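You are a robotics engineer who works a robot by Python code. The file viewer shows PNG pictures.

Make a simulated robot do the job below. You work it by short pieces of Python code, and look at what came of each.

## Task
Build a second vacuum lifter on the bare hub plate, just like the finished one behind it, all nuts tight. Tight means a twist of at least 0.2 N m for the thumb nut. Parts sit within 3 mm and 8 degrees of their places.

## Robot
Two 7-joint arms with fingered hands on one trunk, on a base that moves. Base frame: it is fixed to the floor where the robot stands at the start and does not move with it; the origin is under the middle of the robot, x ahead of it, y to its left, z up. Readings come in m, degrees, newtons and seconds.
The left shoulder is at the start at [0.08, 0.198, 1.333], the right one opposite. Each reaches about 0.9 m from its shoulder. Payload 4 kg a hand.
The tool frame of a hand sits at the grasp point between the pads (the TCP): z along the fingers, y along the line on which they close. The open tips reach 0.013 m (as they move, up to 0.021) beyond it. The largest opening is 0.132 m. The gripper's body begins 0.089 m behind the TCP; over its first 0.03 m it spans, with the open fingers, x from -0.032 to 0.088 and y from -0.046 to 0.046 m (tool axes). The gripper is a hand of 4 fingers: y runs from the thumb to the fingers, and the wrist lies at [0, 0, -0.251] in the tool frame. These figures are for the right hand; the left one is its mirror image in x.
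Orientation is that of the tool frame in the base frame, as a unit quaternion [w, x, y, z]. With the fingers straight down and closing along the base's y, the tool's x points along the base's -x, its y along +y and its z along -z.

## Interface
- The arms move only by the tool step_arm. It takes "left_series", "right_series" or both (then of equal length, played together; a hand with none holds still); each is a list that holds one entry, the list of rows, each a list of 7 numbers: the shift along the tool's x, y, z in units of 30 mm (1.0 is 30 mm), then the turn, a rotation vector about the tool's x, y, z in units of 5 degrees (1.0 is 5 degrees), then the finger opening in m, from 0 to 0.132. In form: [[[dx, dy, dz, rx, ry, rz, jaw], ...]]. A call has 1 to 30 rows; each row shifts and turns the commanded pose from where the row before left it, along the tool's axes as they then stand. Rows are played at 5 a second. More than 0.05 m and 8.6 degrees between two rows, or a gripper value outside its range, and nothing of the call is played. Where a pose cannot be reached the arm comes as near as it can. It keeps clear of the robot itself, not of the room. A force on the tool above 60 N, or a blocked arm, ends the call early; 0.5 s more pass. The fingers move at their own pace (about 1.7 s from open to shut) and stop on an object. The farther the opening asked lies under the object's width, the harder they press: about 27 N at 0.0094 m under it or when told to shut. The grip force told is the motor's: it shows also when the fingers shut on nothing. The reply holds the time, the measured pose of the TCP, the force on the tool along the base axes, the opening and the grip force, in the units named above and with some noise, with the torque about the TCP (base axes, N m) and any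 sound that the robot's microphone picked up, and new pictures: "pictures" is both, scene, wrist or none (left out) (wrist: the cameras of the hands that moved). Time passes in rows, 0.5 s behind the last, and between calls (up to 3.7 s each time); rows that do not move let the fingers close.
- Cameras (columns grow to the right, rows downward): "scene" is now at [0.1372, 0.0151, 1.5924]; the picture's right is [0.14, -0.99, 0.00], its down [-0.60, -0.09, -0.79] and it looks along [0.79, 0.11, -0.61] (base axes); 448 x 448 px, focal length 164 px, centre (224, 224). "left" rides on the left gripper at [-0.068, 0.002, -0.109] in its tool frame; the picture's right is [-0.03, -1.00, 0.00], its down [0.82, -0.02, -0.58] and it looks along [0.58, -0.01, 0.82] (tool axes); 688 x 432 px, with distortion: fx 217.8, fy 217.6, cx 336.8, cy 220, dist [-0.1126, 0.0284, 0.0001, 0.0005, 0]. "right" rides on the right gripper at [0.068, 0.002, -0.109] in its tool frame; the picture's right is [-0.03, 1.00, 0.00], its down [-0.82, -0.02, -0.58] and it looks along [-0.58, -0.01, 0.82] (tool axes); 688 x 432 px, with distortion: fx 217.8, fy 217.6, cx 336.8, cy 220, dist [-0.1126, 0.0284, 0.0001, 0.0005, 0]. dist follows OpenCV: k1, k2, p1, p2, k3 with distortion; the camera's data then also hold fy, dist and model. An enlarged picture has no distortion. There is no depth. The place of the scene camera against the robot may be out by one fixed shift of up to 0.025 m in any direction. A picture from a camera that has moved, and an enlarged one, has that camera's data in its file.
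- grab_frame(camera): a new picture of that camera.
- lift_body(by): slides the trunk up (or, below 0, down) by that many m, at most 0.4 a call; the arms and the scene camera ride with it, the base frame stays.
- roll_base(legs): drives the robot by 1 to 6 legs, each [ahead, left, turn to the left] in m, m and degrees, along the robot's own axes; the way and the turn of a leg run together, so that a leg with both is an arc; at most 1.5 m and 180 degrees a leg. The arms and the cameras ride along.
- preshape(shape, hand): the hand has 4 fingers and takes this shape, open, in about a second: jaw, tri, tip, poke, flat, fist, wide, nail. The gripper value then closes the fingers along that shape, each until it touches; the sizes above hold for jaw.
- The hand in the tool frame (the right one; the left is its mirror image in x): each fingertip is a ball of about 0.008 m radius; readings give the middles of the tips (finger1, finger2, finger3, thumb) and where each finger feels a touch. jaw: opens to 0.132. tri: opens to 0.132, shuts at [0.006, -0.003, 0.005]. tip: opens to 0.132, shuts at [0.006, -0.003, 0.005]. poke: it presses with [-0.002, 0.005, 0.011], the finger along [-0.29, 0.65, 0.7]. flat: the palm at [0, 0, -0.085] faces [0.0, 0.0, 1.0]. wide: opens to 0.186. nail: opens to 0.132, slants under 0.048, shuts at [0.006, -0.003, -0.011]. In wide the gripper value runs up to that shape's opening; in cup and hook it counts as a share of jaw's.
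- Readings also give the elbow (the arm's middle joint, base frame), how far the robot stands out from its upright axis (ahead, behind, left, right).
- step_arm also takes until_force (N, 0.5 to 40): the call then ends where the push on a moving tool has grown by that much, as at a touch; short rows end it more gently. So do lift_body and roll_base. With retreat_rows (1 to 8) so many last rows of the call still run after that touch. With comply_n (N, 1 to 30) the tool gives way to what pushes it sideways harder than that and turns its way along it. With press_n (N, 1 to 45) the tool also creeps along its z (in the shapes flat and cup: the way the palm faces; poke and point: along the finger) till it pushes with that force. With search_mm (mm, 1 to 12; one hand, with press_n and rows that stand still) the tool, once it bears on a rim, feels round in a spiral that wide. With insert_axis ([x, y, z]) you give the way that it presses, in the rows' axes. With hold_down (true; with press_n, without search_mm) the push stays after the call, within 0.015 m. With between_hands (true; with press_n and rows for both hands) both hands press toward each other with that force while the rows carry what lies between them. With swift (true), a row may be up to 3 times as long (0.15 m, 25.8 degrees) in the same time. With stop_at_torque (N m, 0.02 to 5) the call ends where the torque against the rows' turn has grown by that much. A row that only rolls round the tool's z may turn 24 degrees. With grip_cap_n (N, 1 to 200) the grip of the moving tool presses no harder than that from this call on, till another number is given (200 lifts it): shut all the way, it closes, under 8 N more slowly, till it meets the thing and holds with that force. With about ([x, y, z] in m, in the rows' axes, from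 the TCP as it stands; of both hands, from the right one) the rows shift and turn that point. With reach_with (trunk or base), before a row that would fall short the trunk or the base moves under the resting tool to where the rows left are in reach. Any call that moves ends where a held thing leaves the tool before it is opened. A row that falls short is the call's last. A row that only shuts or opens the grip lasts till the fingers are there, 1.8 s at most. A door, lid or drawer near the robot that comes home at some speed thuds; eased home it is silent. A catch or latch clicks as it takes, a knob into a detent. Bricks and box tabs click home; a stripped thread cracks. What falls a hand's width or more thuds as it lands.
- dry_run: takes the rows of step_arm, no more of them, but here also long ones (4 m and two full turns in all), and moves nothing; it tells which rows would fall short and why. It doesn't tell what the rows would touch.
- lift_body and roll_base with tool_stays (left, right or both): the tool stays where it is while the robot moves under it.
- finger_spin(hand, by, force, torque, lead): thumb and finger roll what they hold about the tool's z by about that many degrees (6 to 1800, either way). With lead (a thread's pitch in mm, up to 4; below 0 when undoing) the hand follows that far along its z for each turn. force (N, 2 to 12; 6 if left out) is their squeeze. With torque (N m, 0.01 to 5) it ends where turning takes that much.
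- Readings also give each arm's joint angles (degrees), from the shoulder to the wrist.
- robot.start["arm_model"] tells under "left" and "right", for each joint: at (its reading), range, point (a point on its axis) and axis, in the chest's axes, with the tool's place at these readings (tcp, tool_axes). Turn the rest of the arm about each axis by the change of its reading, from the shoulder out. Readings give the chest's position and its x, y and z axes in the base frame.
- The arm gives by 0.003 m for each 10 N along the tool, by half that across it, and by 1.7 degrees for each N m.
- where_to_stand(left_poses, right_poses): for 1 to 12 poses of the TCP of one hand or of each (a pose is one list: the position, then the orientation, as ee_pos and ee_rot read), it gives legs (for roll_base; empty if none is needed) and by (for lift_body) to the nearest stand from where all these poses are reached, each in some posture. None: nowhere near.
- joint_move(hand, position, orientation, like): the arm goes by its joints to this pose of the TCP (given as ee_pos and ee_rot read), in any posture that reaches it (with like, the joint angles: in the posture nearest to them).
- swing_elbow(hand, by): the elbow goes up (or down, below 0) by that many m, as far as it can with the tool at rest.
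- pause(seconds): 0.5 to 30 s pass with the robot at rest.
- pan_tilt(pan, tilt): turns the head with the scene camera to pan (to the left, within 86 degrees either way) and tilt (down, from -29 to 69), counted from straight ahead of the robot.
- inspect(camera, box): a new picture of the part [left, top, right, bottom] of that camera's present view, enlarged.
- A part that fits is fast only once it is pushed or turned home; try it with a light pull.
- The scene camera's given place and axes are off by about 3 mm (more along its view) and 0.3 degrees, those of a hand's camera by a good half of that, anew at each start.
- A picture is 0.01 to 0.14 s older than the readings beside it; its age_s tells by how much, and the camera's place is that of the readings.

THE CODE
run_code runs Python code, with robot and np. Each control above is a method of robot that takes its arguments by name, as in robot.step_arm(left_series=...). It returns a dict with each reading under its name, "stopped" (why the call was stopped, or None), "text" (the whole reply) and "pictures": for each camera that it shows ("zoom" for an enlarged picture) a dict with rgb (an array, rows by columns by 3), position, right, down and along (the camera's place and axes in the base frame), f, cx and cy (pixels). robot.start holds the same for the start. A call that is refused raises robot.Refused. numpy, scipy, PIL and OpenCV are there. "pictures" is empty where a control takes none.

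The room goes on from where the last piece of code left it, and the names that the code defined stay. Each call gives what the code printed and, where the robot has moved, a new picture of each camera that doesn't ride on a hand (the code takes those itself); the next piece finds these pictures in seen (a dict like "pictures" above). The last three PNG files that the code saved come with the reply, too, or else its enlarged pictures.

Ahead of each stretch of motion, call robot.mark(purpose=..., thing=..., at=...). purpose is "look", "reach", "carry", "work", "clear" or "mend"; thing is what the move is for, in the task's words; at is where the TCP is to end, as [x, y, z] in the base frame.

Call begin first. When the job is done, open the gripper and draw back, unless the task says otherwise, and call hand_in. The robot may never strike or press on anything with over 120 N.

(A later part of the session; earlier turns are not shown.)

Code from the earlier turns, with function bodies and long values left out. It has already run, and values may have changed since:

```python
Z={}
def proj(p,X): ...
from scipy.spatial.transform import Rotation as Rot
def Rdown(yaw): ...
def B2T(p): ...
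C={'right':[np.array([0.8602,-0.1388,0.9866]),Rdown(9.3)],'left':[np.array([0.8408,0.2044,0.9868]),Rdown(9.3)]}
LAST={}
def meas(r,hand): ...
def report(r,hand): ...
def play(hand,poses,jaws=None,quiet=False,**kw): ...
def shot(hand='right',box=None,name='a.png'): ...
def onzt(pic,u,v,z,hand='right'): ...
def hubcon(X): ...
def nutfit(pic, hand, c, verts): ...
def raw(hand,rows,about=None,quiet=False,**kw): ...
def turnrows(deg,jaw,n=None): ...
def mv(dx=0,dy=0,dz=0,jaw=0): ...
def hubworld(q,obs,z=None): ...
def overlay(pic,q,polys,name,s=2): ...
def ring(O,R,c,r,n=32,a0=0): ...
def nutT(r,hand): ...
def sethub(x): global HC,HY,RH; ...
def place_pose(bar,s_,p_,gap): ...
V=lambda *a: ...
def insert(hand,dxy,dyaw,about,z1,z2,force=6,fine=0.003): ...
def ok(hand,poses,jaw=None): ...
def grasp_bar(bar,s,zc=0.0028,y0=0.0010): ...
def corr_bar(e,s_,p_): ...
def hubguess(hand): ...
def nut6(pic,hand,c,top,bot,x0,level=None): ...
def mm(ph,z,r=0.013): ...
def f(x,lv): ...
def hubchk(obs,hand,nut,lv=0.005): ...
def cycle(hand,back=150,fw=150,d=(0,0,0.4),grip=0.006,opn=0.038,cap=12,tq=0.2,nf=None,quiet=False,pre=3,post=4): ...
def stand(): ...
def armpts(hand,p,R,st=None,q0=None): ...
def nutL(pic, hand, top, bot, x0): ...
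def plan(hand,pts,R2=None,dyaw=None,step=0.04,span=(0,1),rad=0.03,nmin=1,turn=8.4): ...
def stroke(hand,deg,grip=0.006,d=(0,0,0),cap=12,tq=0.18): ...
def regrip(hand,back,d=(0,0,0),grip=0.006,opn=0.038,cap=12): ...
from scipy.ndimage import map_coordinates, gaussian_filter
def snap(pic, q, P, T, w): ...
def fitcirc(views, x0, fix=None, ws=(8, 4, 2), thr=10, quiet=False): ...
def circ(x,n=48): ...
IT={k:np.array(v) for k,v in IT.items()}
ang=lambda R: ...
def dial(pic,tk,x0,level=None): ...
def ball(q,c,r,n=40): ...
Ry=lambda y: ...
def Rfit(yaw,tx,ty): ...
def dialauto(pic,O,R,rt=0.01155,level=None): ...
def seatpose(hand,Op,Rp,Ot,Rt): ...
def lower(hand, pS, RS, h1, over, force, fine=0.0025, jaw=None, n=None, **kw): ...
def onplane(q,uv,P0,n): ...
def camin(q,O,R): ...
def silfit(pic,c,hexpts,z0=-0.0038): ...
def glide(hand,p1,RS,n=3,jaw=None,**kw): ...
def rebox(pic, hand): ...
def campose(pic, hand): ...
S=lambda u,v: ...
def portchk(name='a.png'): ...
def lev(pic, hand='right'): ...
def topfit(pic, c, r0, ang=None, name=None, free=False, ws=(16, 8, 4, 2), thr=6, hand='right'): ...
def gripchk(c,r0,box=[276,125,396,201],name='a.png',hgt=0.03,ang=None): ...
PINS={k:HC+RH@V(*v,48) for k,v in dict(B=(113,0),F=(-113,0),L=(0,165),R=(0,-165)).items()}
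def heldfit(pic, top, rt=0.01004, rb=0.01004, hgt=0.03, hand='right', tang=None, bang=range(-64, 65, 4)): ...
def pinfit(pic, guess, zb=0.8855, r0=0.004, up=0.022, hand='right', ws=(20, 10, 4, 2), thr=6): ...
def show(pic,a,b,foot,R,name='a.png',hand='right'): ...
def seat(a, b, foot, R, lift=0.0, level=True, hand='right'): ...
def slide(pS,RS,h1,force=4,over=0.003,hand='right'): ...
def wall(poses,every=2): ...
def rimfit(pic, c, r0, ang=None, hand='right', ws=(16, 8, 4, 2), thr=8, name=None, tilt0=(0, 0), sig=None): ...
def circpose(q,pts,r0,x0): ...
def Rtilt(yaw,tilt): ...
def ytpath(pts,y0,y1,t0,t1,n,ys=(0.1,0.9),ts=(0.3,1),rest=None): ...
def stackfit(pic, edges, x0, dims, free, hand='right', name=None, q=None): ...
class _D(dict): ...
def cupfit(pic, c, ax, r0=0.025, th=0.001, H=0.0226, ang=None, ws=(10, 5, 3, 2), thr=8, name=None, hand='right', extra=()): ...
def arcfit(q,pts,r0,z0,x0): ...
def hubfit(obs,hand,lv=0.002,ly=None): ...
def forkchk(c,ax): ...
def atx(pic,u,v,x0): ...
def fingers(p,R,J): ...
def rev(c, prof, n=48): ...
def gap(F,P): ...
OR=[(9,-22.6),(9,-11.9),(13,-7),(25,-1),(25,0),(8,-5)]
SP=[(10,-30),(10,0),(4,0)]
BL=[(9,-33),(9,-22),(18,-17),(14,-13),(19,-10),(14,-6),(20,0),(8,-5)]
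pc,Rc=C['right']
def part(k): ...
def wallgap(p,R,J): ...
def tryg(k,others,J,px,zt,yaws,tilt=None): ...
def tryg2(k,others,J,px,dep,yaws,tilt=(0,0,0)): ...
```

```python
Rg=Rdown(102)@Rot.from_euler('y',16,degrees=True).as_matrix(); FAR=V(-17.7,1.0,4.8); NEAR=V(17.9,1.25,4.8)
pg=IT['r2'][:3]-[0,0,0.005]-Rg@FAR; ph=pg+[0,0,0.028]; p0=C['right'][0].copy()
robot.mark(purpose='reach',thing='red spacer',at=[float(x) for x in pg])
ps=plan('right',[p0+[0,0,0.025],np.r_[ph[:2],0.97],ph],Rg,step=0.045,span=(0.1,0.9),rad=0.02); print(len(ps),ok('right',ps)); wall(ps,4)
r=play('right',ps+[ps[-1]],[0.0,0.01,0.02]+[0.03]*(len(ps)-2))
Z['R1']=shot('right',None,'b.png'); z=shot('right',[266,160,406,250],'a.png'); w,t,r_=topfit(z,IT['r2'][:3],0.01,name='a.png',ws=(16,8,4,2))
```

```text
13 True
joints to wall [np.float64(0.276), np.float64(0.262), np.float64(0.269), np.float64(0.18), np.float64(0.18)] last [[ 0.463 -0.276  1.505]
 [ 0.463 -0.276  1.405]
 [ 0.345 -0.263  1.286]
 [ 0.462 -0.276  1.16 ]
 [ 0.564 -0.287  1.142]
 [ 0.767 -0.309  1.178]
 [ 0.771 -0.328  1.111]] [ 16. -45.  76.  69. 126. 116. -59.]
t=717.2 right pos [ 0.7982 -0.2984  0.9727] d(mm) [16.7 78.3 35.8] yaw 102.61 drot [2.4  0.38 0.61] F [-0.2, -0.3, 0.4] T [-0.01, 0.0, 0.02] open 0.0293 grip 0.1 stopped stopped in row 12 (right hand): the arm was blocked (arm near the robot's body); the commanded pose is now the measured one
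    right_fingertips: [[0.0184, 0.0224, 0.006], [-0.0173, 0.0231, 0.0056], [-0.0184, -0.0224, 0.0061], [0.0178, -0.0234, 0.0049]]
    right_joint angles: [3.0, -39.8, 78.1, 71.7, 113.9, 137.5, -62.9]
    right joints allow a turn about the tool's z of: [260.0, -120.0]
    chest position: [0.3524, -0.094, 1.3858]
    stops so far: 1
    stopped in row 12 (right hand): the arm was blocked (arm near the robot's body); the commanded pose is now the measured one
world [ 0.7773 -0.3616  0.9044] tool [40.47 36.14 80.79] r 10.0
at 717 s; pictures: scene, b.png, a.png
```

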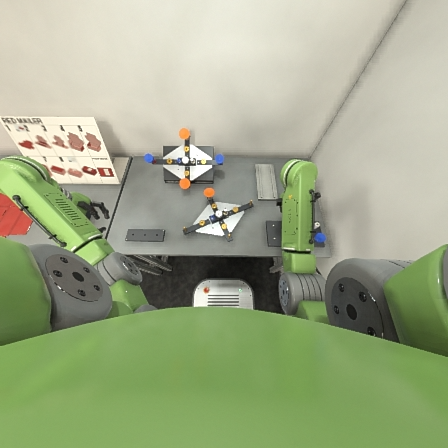

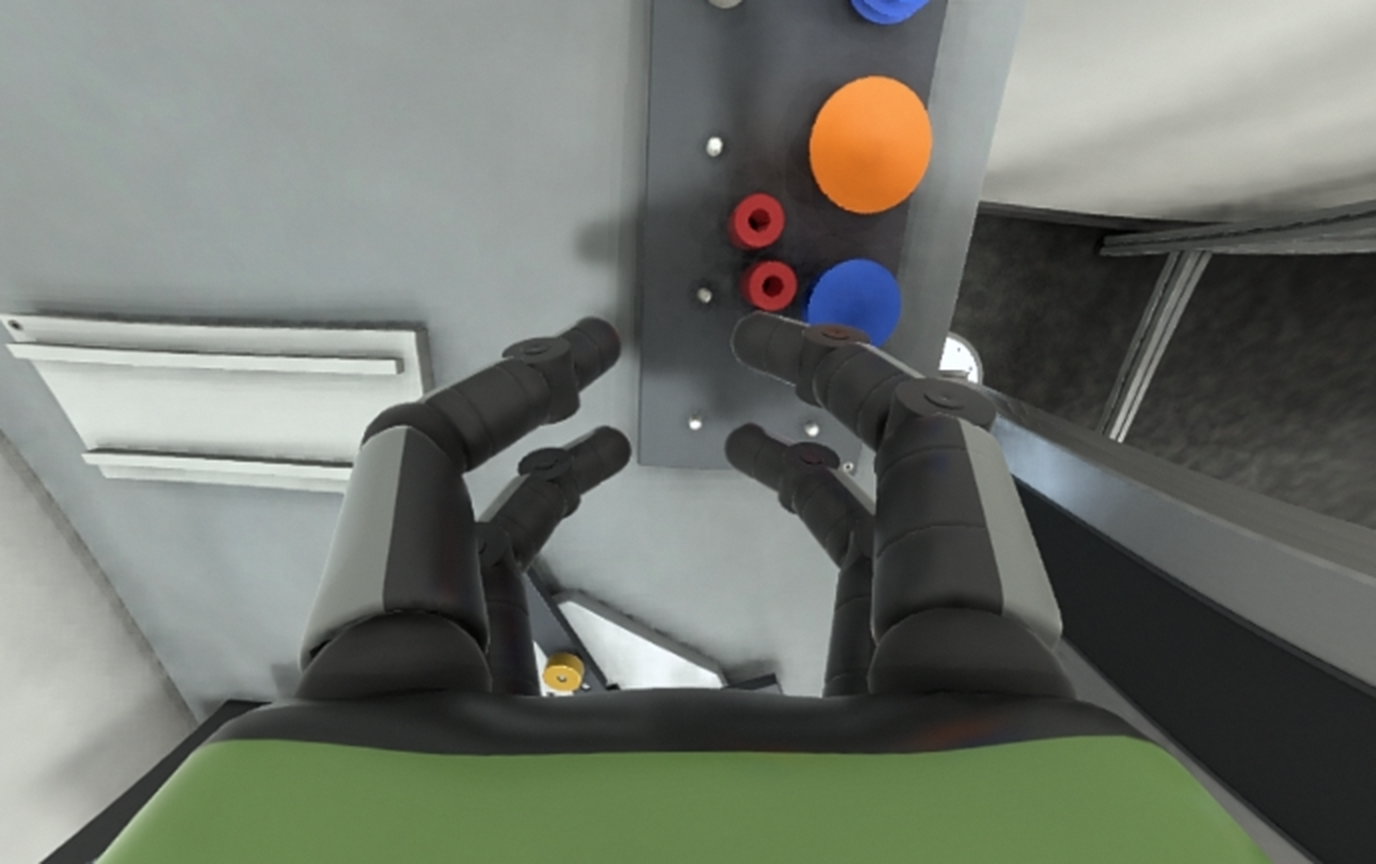

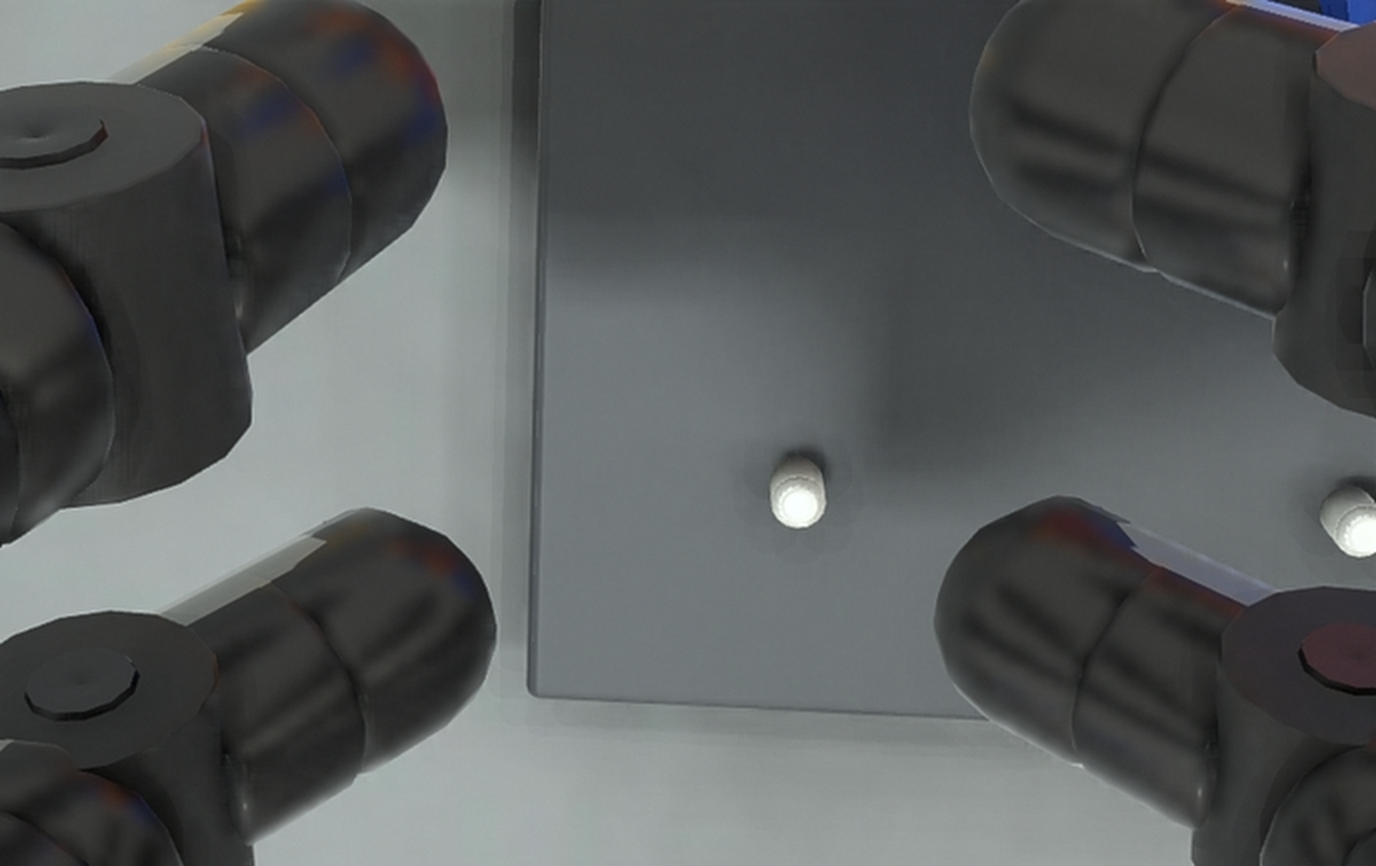

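```python
print(LAST['r']['right_elbow']); C['right']=list(meas(LAST['r'],'right'))
robot.mark(purpose='mend',thing='right elbow away from the body, on the way to the red spacer',at=[float(x) for x in C['right'][0]])
r=robot.swing_elbow(hand='right',by=-0.06); LAST['r']=r; report(r,'right'); print(r['right_elbow'])
```

```text
[0.4892, -0.272, 1.1474]
t=718.3 right pos [ 0.7979 -0.2978  0.9721] d(mm) [-0.3  0.6 -0.6] yaw 102.63 drot [ 0.18 -0.14  0.02] F [0.9, -0.5, 0.1] T [-0.01, 0.02, 0.01] open 0.0293 grip 0.2 stopped None
    right_fingertips: [[0.0184, 0.0224, 0.006], [-0.0173, 0.0231, 0.0056], [-0.0184, -0.0224, 0.0061], [0.0178, -0.0234, 0.0049]]
    right_joint angles: [3.0, -31.5, 66.4, 83.4, 98.4, 155.8, -79.8]
    chest position: [0.3524, -0.0939, 1.3658]
    stops so far: 1
[0.4982, -0.2723, 1.102]
at 718 s; pictures: scene
```

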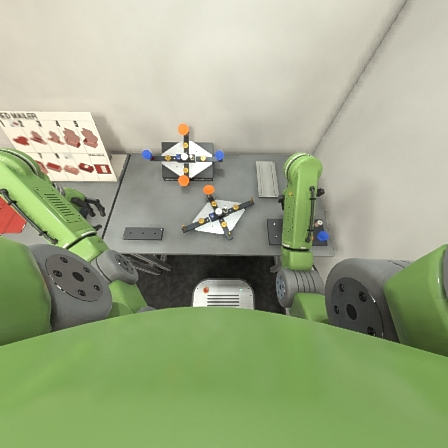

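```python
for zc_ in (1.366,1.39,1.42):
    for q0 in ([3,-31,66,83,98,156,-80],[16,-20,45,90,115,135,-60],[16,-5,20,100,110,140,-60]):
        st=list(stand()); st[3]=zc_
        for tag,pp in(('hover',ph),('grip',pg)):
            q_,e,P=armpts('right',pp,Rg,st=st,q0=q0); print(zc_,tag,np.round(q_),round(e,4),P[2].round(3),P[3].round(3),end=' | ')
        print()
```

```text
1.366 hover [ 15. -31.  55.  91. 110. 140. -78.] 0.0002 [ 0.376 -0.267  1.222] [ 0.477 -0.278  1.084] | 1.366 grip [ 15. -30.  51.  90. 115. 133. -72.] 0.0002 [ 0.378 -0.267  1.221] [ 0.471 -0.277  1.076] | 
1.366 hover [ 15. -31.  55.  91. 110. 140. -78.] 0.0001 [ 0.376 -0.267  1.222] [ 0.477 -0.278  1.083] | 1.366 grip [ 15. -28.  47.  92. 114. 134. -73.] 0.0001 [ 0.383 -0.268  1.218] [ 0.472 -0.277  1.071] | 
1.366 hover [ 15. -21.  38. 102. 101. 150. -87.] 0.0003 [ 0.402 -0.27   1.209] [ 0.486 -0.279  1.059] | 1.366 grip [ 15. -17.  27. 106. 107. 143. -81.] 0.0001 [ 0.414 -0.271  1.205] [ 0.48  -0.278  1.047] | 
1.39 hover [ 15. -30.  51.  90. 115. 134. -73.] 0.0002 [ 0.378 -0.267  1.245] [ 0.472 -0.277  1.101] | 1.39 grip [ 15. -29.  48.  89. 119. 127. -67.] 0.0003 [ 0.38  -0.268  1.244] [ 0.467 -0.277  1.095] | 
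1.39 hover [ 15. -29.  48.  92. 114. 135. -74.] 0.0001 [ 0.382 -0.268  1.243] [ 0.473 -0.277  1.097] | 1.39 grip [ 15. -27.  43.  92. 118. 129. -69.] 0.0 [ 0.387 -0.268  1.24 ] [ 0.468 -0.277  1.088] | 
1.39 hover [ 15. -17.  28. 106. 106. 144. -82.] 0.0002 [ 0.413 -0.271  1.23 ] [ 0.481 -0.278  1.072] | 1.39 grip [ 15. -15.  21. 107. 113. 137. -75.] 0.0001 [ 0.419 -0.272  1.228] [ 0.474 -0.278  1.065] | 
1.42 hover [ 15. -29.  47.  89. 120. 126. -67.] 0.0003 [ 0.38  -0.268  1.274] [ 0.466 -0.277  1.125] | 1.42 grip [ 15. -28.  44.  86. 124. 120. -61.] 0.0003 [ 0.382 -0.268  1.272] [ 0.463 -0.276  1.121] | 
1.42 hover [ 15. -26.  42.  92. 118. 129. -68.] 0.0 [ 0.388 -0.268  1.27 ] [ 0.468 -0.277  1.118] | 1.42 grip [ 15. -25.  38.  91. 123. 122. -63.] 0.0001 [ 0.392 -0.269  1.268] [ 0.464 -0.277  1.112] | 
1.42 hover [ 15. -15.  21. 106. 113. 136. -75.] 0.0001 [ 0.42  -0.272  1.258] [ 0.473 -0.277  1.094] | 1.42 grip [ 15. -13.  16. 105. 119. 128. -68.] 0.0001 [ 0.423 -0.272  1.257] [ 0.467 -0.277  1.091] |
at 718 s; pictures: none, as the robot has not moved
```

```python
robot.mark(purpose='reach',thing='red spacer',at=[float(x) for x in pg])
C['right']=list(meas(r,'right'))
ps=plan('right',[np.r_[ph[:2],0.955],ph],Rg,step=0.025,rad=0.02); print(len(ps),ok('right',ps))
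r=play('right',ps+[ps[-1]],0.03)
Z['R1']=shot('right',None,'b.png'); z=shot('right',[266,160,406,250],'a.png'); w,t,r_=topfit(z,IT['r2'][:3],0.01,name='a.png',ws=(16,8,4,2))
```

```text
6 True
t=719.9 right pos [ 0.7812 -0.3771  0.9372] d(mm) [-0.3 -0.4  0.3] yaw 102.03 drot [0.05 0.14 0.03] F [0.1, -0.2, -0.3] T [-0.03, 0.03, 0.02] open 0.0293 grip 0.1 stopped None
    right_fingertips: [[0.0184, 0.0224, 0.006], [-0.0173, 0.0231, 0.0056], [-0.0184, -0.0224, 0.0061], [0.0178, -0.0234, 0.0049]]
    right_joint angles: [15.5, -32.9, 57.8, 88.4, 111.9, 137.5, -76.1]
    right joints allow a turn about the tool's z of: [270.0, -80.0]
    chest position: [0.3517, -0.0945, 1.3701]
    stops so far: 1
world [ 0.7778 -0.3598  0.9044] tool [-26.21   1.06  27.96] r 10.0
at 720 s; pictures: scene, b.png, a.png
```

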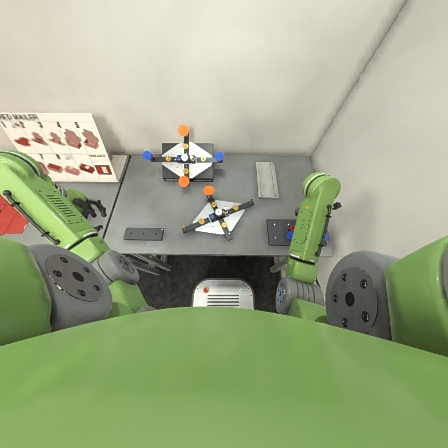

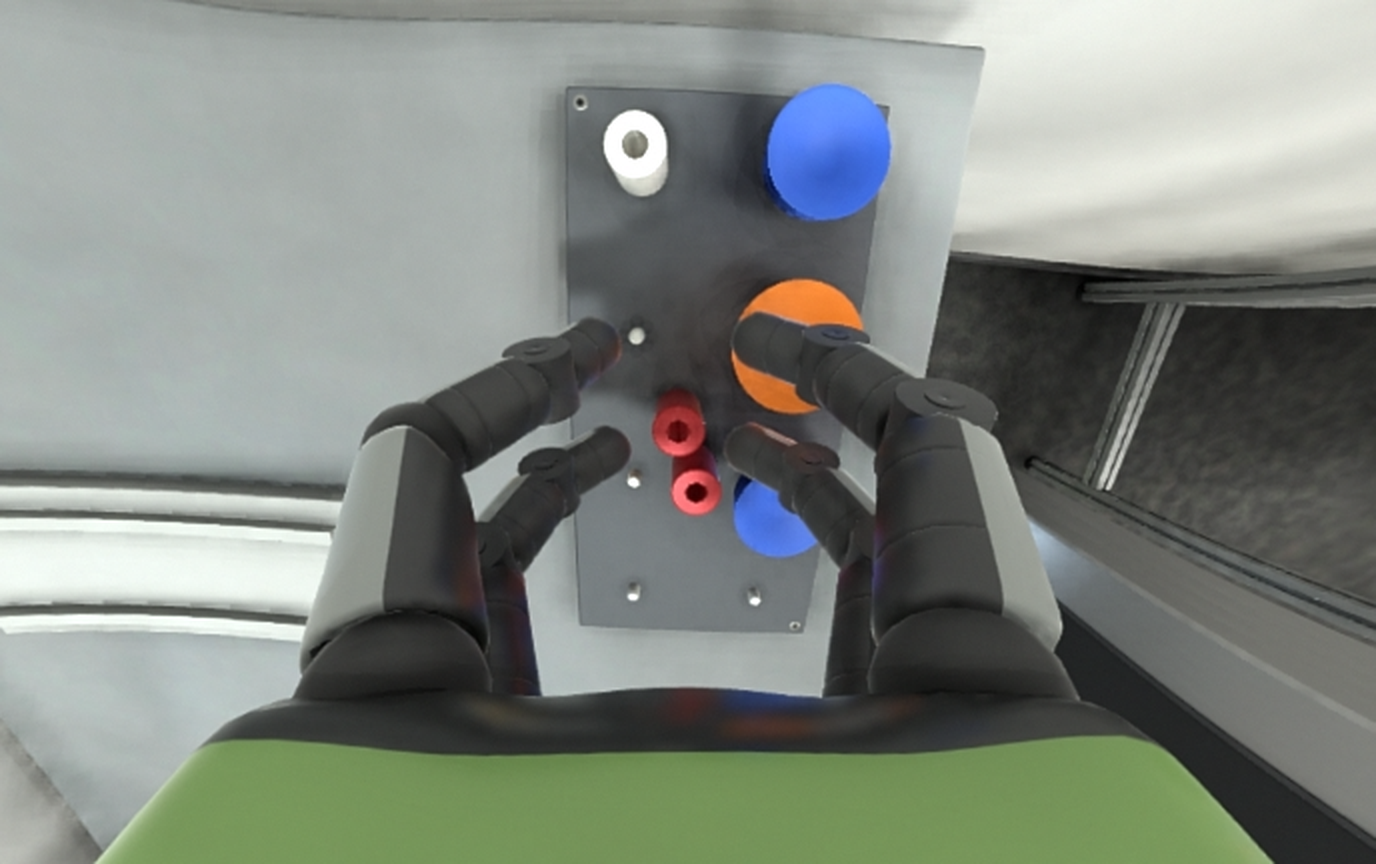

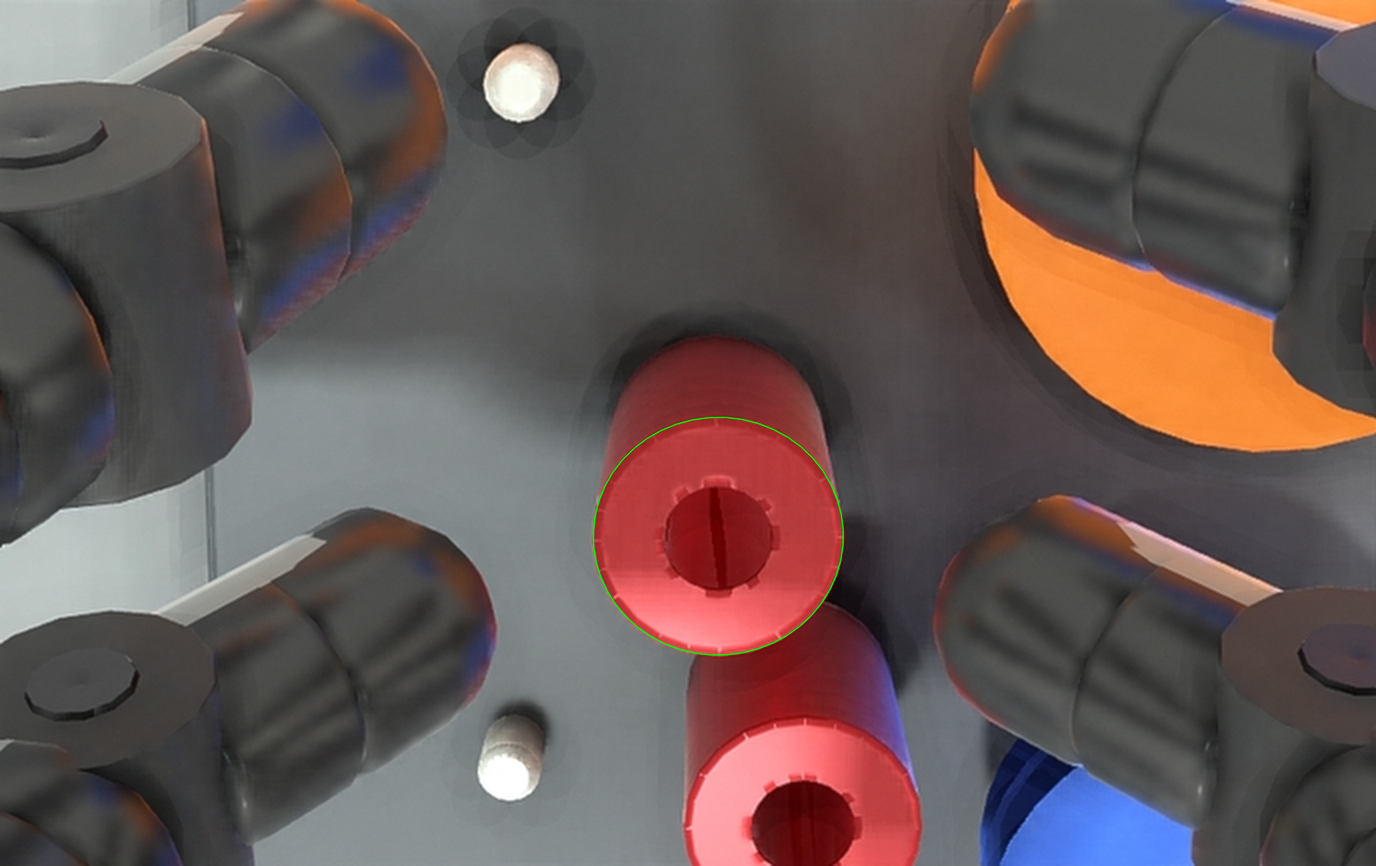

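```python
q,p,R=lev(z); pc,Rc=C['right']
print('far pinch',(onzt(z,496,630,0.0057)+onzt(z,935,620,0.0057))/2*1000)
pg=pc+(w-[0,0,0.0055]-p)-R@FAR; print((pg-pc)*1000)
ps=plan('right',[pg],step=0.010,nmin=4)
r=play('right',ps+[ps[-1]],0.028)
FB=[276,185,396,261]
z,w,t=gripchk(w,0.010,box=FB); q,p,R=lev(z); print('pinch to axis',((w-[0,0,0.005]-p)-R@FAR)*1000)
```

```text
far pinch [-18.3559   0.8461   5.7   ]
[ -0.4849   1.734  -30.1048]
t=721.4 right pos [ 0.7815 -0.3767  0.9076] d(mm) [ 0.4 -1.7  0.8] yaw 102.13 drot [-0.2   0.04  0.13] F [-0.9, 0.2, 0.7] T [0.02, -0.01, 0.0] open 0.0277 grip 0.0 stopped None
    right_fingertips: [[0.0184, 0.0226, 0.0065], [-0.0186, 0.0221, 0.0054], [-0.0184, -0.0221, 0.0062], [0.0184, -0.0221, 0.0059]]
    right_joint angles: [15.1, -30.7, 51.3, 88.9, 116.6, 131.0, -70.2]
    right joints allow a turn about the tool's z of: [250.0, -110.0]
    chest position: [0.3516, -0.0945, 1.3701]
    stops so far: 1
world [ 0.7771 -0.362   0.9044] tool [-15.79   1.92  -0.87] r 10.0
pinch to axis [-0.8301 -0.4445  0.9767]
at 721 s; pictures: scene, a.png
```

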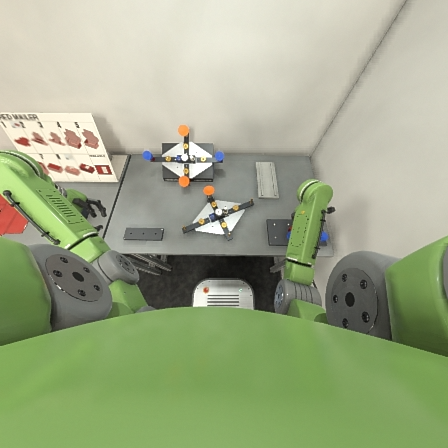

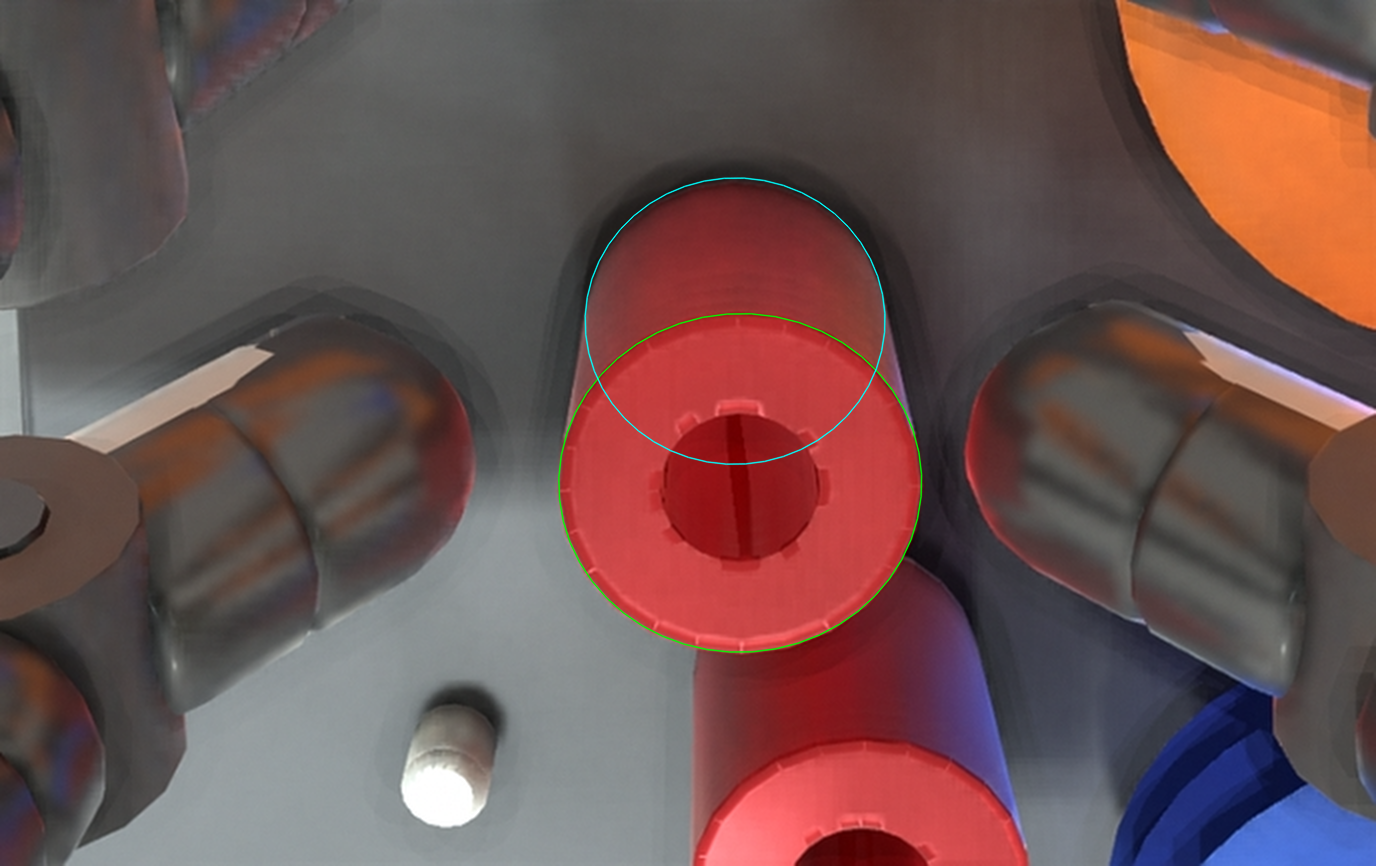

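```python
pc,Rc=C['right']; r=play('right',[(pc+V(-0.6,-0.3,0),Rc)]*5,[0.026,0,0,0,0],grip_cap_n=10)
def heldlev(pic,top,r0=0.01004,hgt=0.03,hand='right',thr=4):
    # in the level frame at the TCP: top (depth from its size) and bottom (near arc) of a held spacer; also in the tool frame
    q,p,R=lev(pic,hand); a=fitcirc([(pic,q,None)],np.r_[R@top,r0],fix={3:1e-7},ws=(14,6,3,2),thr=thr,quiet=True)
    d=q['position'][:2]-a[:2]; a0=np.degrees(np.arctan2(d[1],d[0]))
    b=fitcirc([(pic,q,list(a0+np.arange(-60,61,4)))],np.r_[a[:2],a[2]-hgt,r0],fix={2:1e-7,3:1e-7},ws=(10,5,2),thr=thr,quiet=True)
    ax=b[:3]-a[:3]; at,bt=R.T@a[:3],R.T@b[:3]; print('top',(at*1000).round(2),'bottom',(bt*1000).round(2),'lean deg (base x,y)',np.degrees(ax[:2]/-ax[2]).round(2))
    return at,bt
def show2(pic,at,bt,foot=None,name='a.png',rf=0.004,hf=0.038,rt=0.01,rb=0.01):
    q,p,R=lev(pic); L=[(circ(np.r_[R@at,rt]),(0,255,0)),(circ(np.r_[R@bt,rb]),(0,255,255))]
    if foot is not None: L+=[(circ(np.r_[foot+[0,0,dz],rf]),(255,255,0)) for dz in(0,hf)]
    overlay(pic,q,L,name)
z=shot('right',FB,'a.png'); at,bt=heldlev(z,t); show2(z,at,bt)
```

```text
t=723.6 right pos [ 0.7811 -0.3764  0.9065] d(mm) [ 0.6 -1.1 -0.3] yaw 102.13 drot [-0.2   0.04  0.13] F [0.3, -1.0, 0.0] T [-0.01, -0.03, 0.01] open 0.0059 grip 10.3 stopped None
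    right_mean force: [0.18, -0.22, 0.04]
    right_fingertips: [[0.018, 0.0055, 0.0037], [-0.0174, 0.0163, 0.0057], [-0.018, -0.0152, 0.0045], [0.0185, -0.0058, 0.004]]
    right_touch: [-, [-0.0201, 0.0106, 0.0037], [-0.0188, -0.0093, 0.0047], -]
    right_joint angles: [15.3, -30.9, 51.3, 89.1, 116.7, 130.8, -70.3]
    right joints allow a turn about the tool's z of: [250.0, -110.0]
    chest position: [0.3516, -0.0945, 1.3701]
    stops so far: 1
top [-15.76   1.79  -3.55] bottom [-25.3    1.67  24.93] lean deg (base x,y) [-0.38  2.42]
at 724 s; pictures: scene, a.png
```

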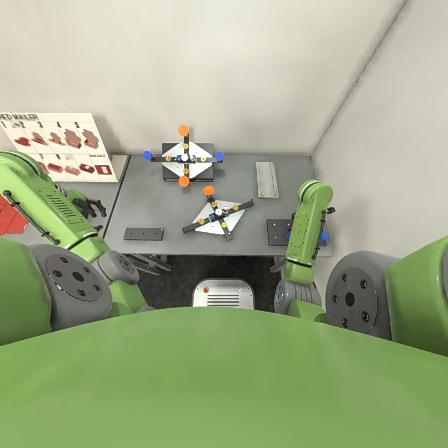

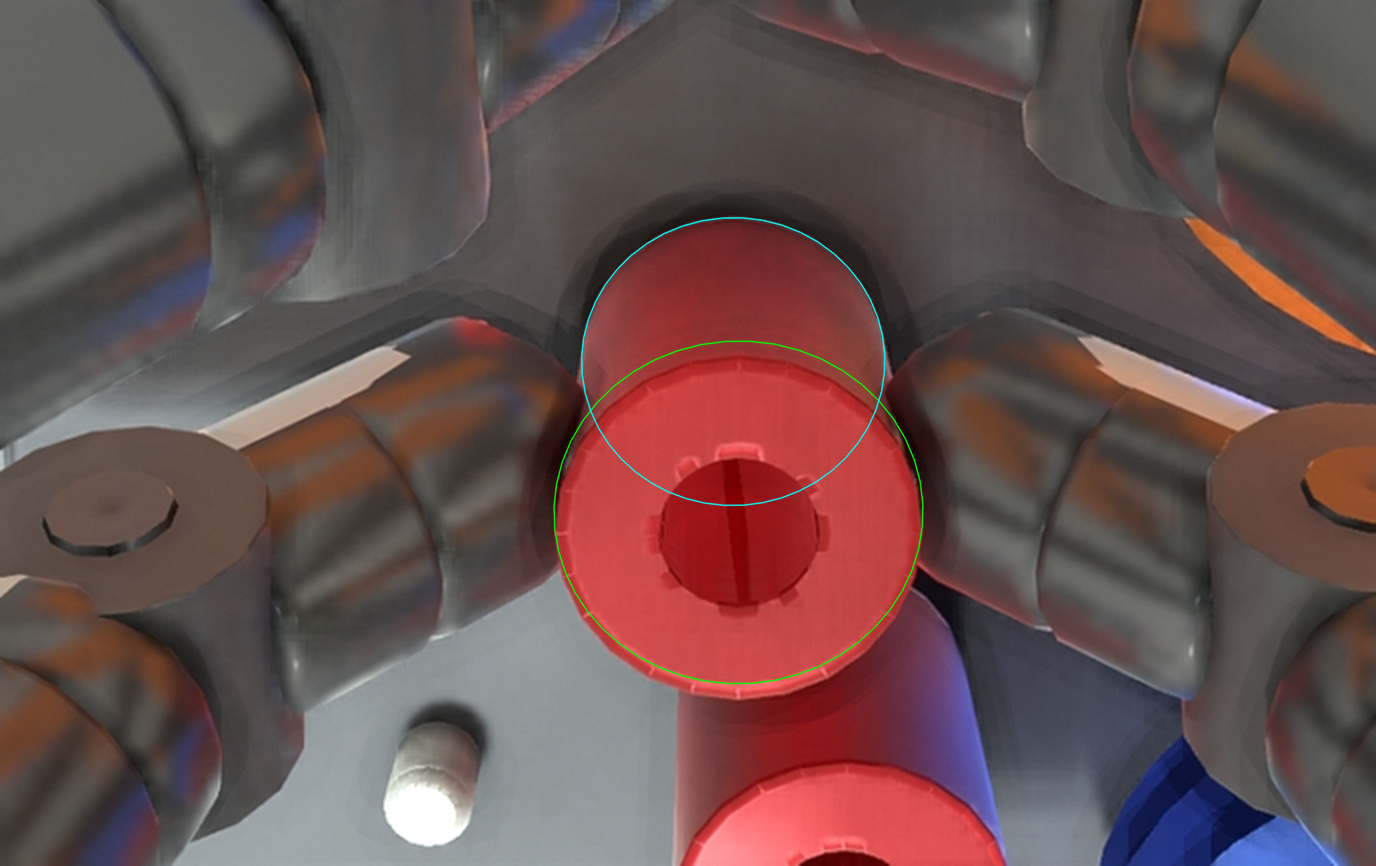

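```python
def coarse(pic,q,c,r0,span=0.004,st=0.0004,ang=None):
    im=pic.setdefault('_g',gaussian_filter(pic['rgb'].astype(float),(0.8,0.8,0)))
    G=pic.setdefault('_e',np.minimum(np.sqrt(sum(g**2 for ch in range(3) for g in np.gradient(gaussian_filter(im[...,ch],1.2)))),12))
    an=np.radians(np.arange(0,360,5) if ang is None else np.array(ang,float)); U=r0*np.stack([np.cos(an),np.sin(an),0*an],1); best=(-1,None)
    for dx in np.arange(-span,span+1e-9,st):
        for dy in np.arange(-span,span+1e-9,st):
            uv=proj(q,np.array(c)+[dx,dy,0]+U); s=map_coordinates(G,[uv[:,1],uv[:,0]],order=1).mean()
            if s>best[0]: best=(s,np.array(c)+[dx,dy,0])
    return best[1]
def heldlev(pic,top,r0=0.01004,hgt=0.03,hand='right',thr=4):
    q,p,R=lev(pic,hand); a=fitcirc([(pic,q,None)],np.r_[coarse(pic,q,R@top,r0),r0],fix={3:1e-7},ws=(6,3,2),thr=thr,quiet=True)
    d=q['position'][:2]-a[:2]; an=list(np.degrees(np.arctan2(d[1],d[0]))+np.arange(-60,61,4))
    b=fitcirc([(pic,q,an)],np.r_[coarse(pic,q,a[:3]-[0,0,hgt],r0,span=0.002,st=0.00025,ang=an),r0],fix={2:1e-7,3:1e-7},ws=(4,2),thr=thr,quiet=True)
    ax=b[:3]-a[:3]; at,bt=R.T@a[:3],R.T@b[:3]; print('top',(at*1000).round(2),'bottom',(bt*1000).round(2),'lean deg (base x,y)',np.degrees(ax[:2]/-ax[2]).round(2))
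    return at,bt
at,bt=heldlev(z,at); show2(z,at,bt)
for nm in ('L','R'):
    for yw in (102,70,40):
        Rp=Rdown(yw)@Rot.from_euler('y',16,degrees=True).as_matrix(); pS=PINS[nm]-[0,0,0.038]-Rp@bt
        q_,e,P=armpts('right',pS,Rp); print(nm,yw,np.round(q_),round(e,4),P[3].round(3),P[5].round(3))
```

```text
top [-16.92   1.8   -3.39] bottom [-25.55   1.66  25.35] lean deg (base x,y) [0.03 0.66]
L 102 [-55.  19.  29.  54. 104. 154. -16.] 0.0005 [ 0.551 -0.094  1.127] [0.685 0.181 1.158]
L 70 [-52.  23.  24.  55. 103. 164.   6.] 0.0005 [ 0.565 -0.089  1.129] [0.714 0.178 1.158]
L 40 [-49.  23.  23.  57. 111. 164.  36.] 0.0006 [ 0.574 -0.097  1.125] [0.735 0.162 1.158]
R 102 [-15.   1.  42.  64. 108. 141. -48.] 0.0002 [ 0.591 -0.219  1.104] [ 0.867 -0.095  1.158]
R 70 [-13.   7.  39.  59. 101. 155. -29.] 0.0003 [ 0.614 -0.214  1.113] [ 0.895 -0.098  1.158]
R 40 [-10.   9.  41.  53.  99. 164.  -7.] 0.0004 [ 0.629 -0.217  1.124] [ 0.917 -0.114  1.158]
at 724 s; pictures: a.png
```

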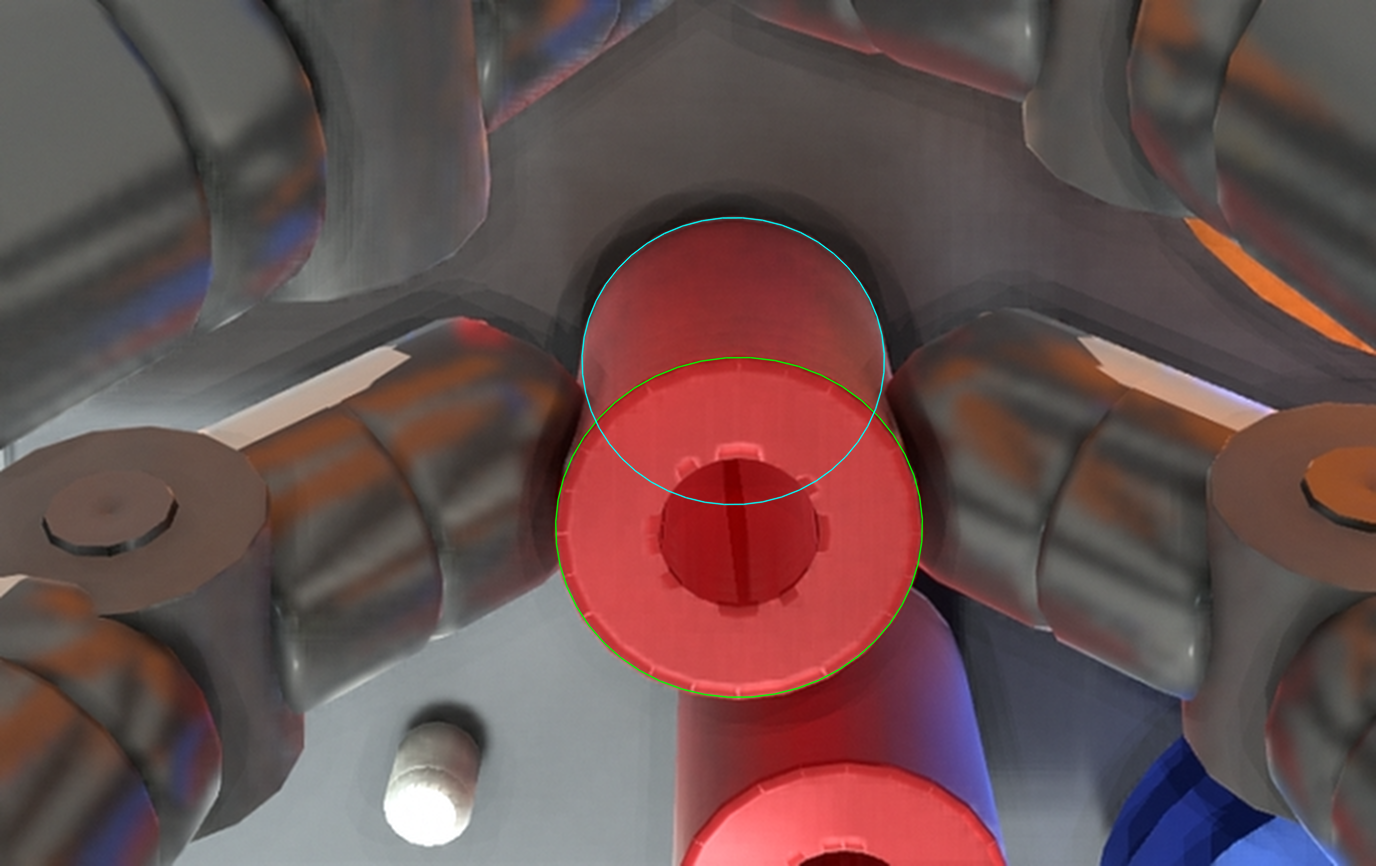

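```python
p0,R0=C['right']; p0=p0.copy(); Rp=R0.copy()
pS=PINS['R']-[0,0,0.038]-Rp@bt; ph=pS+[0,0,0.038+0.018]
robot.mark(purpose='carry',thing='red spacer onto the pin of the right long arm',at=[float(x) for x in pS])
ps=plan('right',[p0+[0,0,0.05],np.r_[p0[:2]+(ph-p0)[:2]*0.5,ph[2]+0.003],ph],Rp,step=0.035,rad=0.012)
print(len(ps),ok('right',ps),[(q_[0]*1000).round() for q_ in ps])
r=play('right',ps+[ps[-1]])
FB2=[276,175,396,255]
def pinchk(pin,at,up=0.02,box=None):
    z=shot('right',box or FB2,'a.png'); at,bt=heldlev(z,at); foot,q,p,R=pinfit(z,pin,up=up,ws=(30,16,8,4,2)); show2(z,at,bt,foot)
    print('bottom to pin top (mm)',((foot+[0,0,0.038]-R@bt)*1000).round(2)); return z,at,bt,foot,p,R
z,at,bt,foot,p,R=pinchk(PINS['R'],at)
```

```text
11 True [array([ 780., -375.,  917.]), array([ 780., -375.,  938.]), array([ 788., -360.,  959.]), array([ 801., -332.,  965.]), array([ 814., -304.,  970.]), array([ 827., -276.,  975.]), array([ 841., -248.,  975.]), array([ 854., -219.,  975.]), array([ 868., -191.,  974.]), array([ 877., -172.,  973.]), array([ 881., -162.,  973.])]
t=726.7 right pos [ 0.8812 -0.1613  0.9741] d(mm) [-0.1  1.2  1.2] yaw 102.13 drot [-0.2   0.04  0.13] F [-0.5, 0.3, 0.1] T [0.02, -0.03, -0.01] open 0.0059 grip 10.1 stopped None
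    right_fingertips: [[0.018, 0.0055, 0.0037], [-0.0174, 0.0163, 0.0057], [-0.018, -0.0152, 0.0045], [0.0185, -0.0058, 0.004]]
    right_touch: [-, [-0.0192, 0.0106, 0.0032], [-0.0191, -0.0092, 0.0056], -]
    right_joint angles: [-15.0, -3.7, 57.5, 57.4, 100.7, 150.3, -56.5]
    right joints allow a turn about the tool's z of: [240.0, -140.0]
    chest position: [0.3529, -0.0932, 1.3768]
    stops so far: 1
top [-17.49   1.83  -3.12] bottom [-25.98   1.68  25.66] lean deg (base x,y) [0.2  0.37]
pin foot world [ 0.8742 -0.1476  0.8855] tool [-40.03   3.59  81.42] median px 0.22 51
bottom to pin top (mm) [ -1.45  -2.33 -19.47]
at 727 s; pictures: scene, a.png
```

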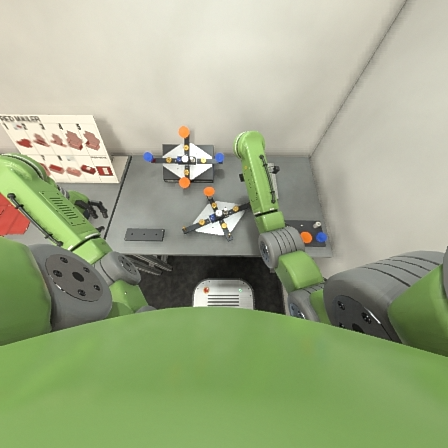

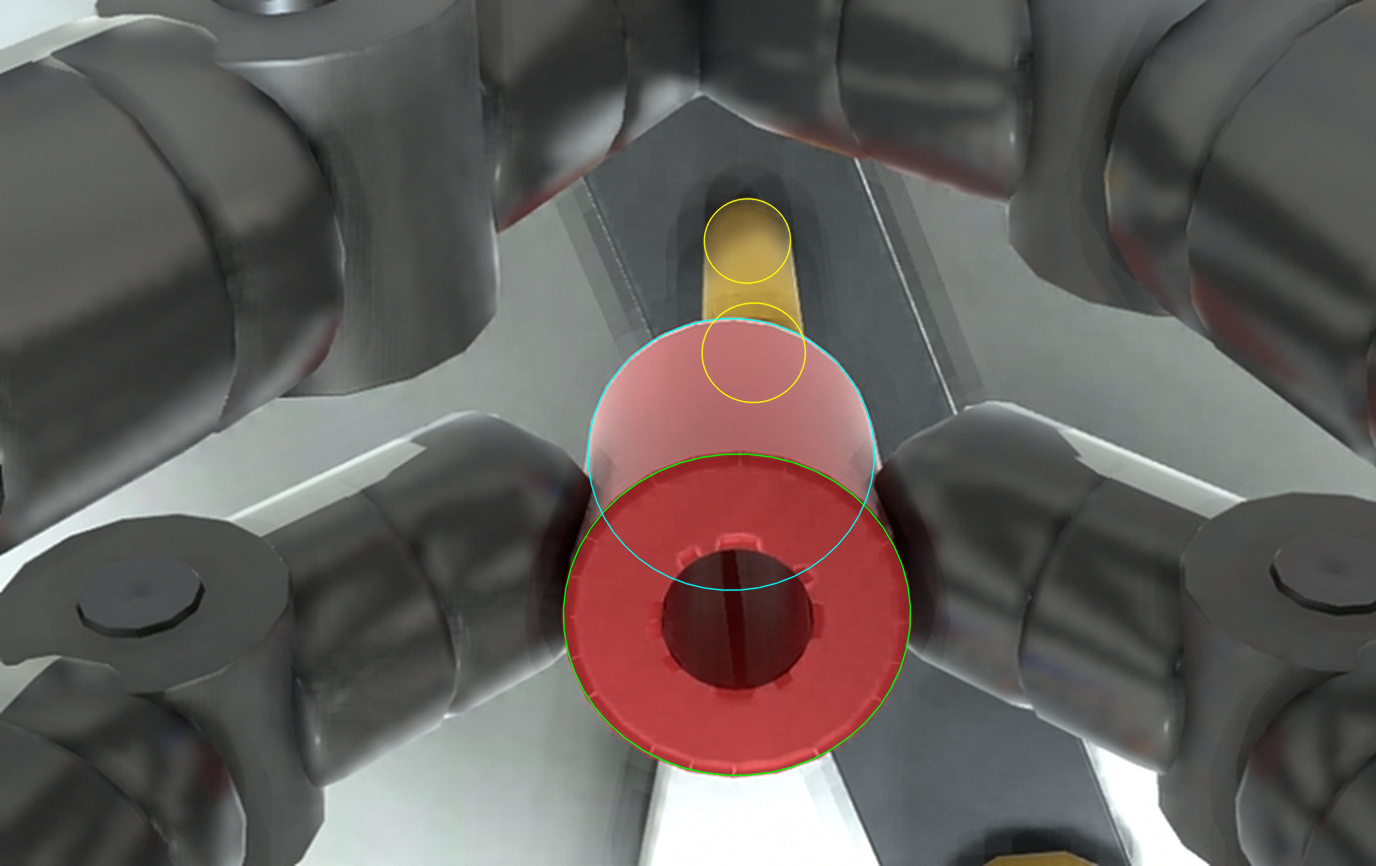

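```python
pc,Rc=C['right']; pS=pc+foot-R@bt
ps=plan('right',[pS+[0,0,0.041]],step=0.008,nmin=3); r=play('right',ps+[ps[-1]])
z,at,bt,foot,p,R=pinchk(foot+p,at,up=0.008)
```

```text
t=729.8 right pos [ 0.8798 -0.1642  0.9581] d(mm) [-0.   0.6  1.6] yaw 102.13 drot [-0.2   0.04  0.13] F [0.0, -0.3, -0.1] T [0.0, 0.01, -0.01] open 0.0059 grip 9.8 stopped None
    right_fingertips: [[0.018, 0.0055, 0.0037], [-0.0174, 0.0163, 0.0057], [-0.018, -0.0152, 0.0045], [0.0185, -0.0058, 0.004]]
    right_touch: [-, [-0.0194, 0.011, 0.0035], [-0.019, -0.0094, 0.0045], -]
    right_joint angles: [-14.7, -3.6, 53.6, 59.8, 103.5, 147.1, -53.7]
    right joints allow a turn about the tool's z of: [240.0, -140.0]
    chest position: [0.3531, -0.0931, 1.3768]
    stops so far: 1
top [-17.57   1.84  -3.12] bottom [-26.05   1.69  25.66] lean deg (base x,y) [0.15 0.3 ]
pin foot world [ 0.8763 -0.1436  0.8855] tool [-41.89  -0.32  63.02] median px 0.32 32
bottom to pin top (mm) [ 0.91  5.11 -2.3 ]
at 730 s; pictures: scene, a.png
```

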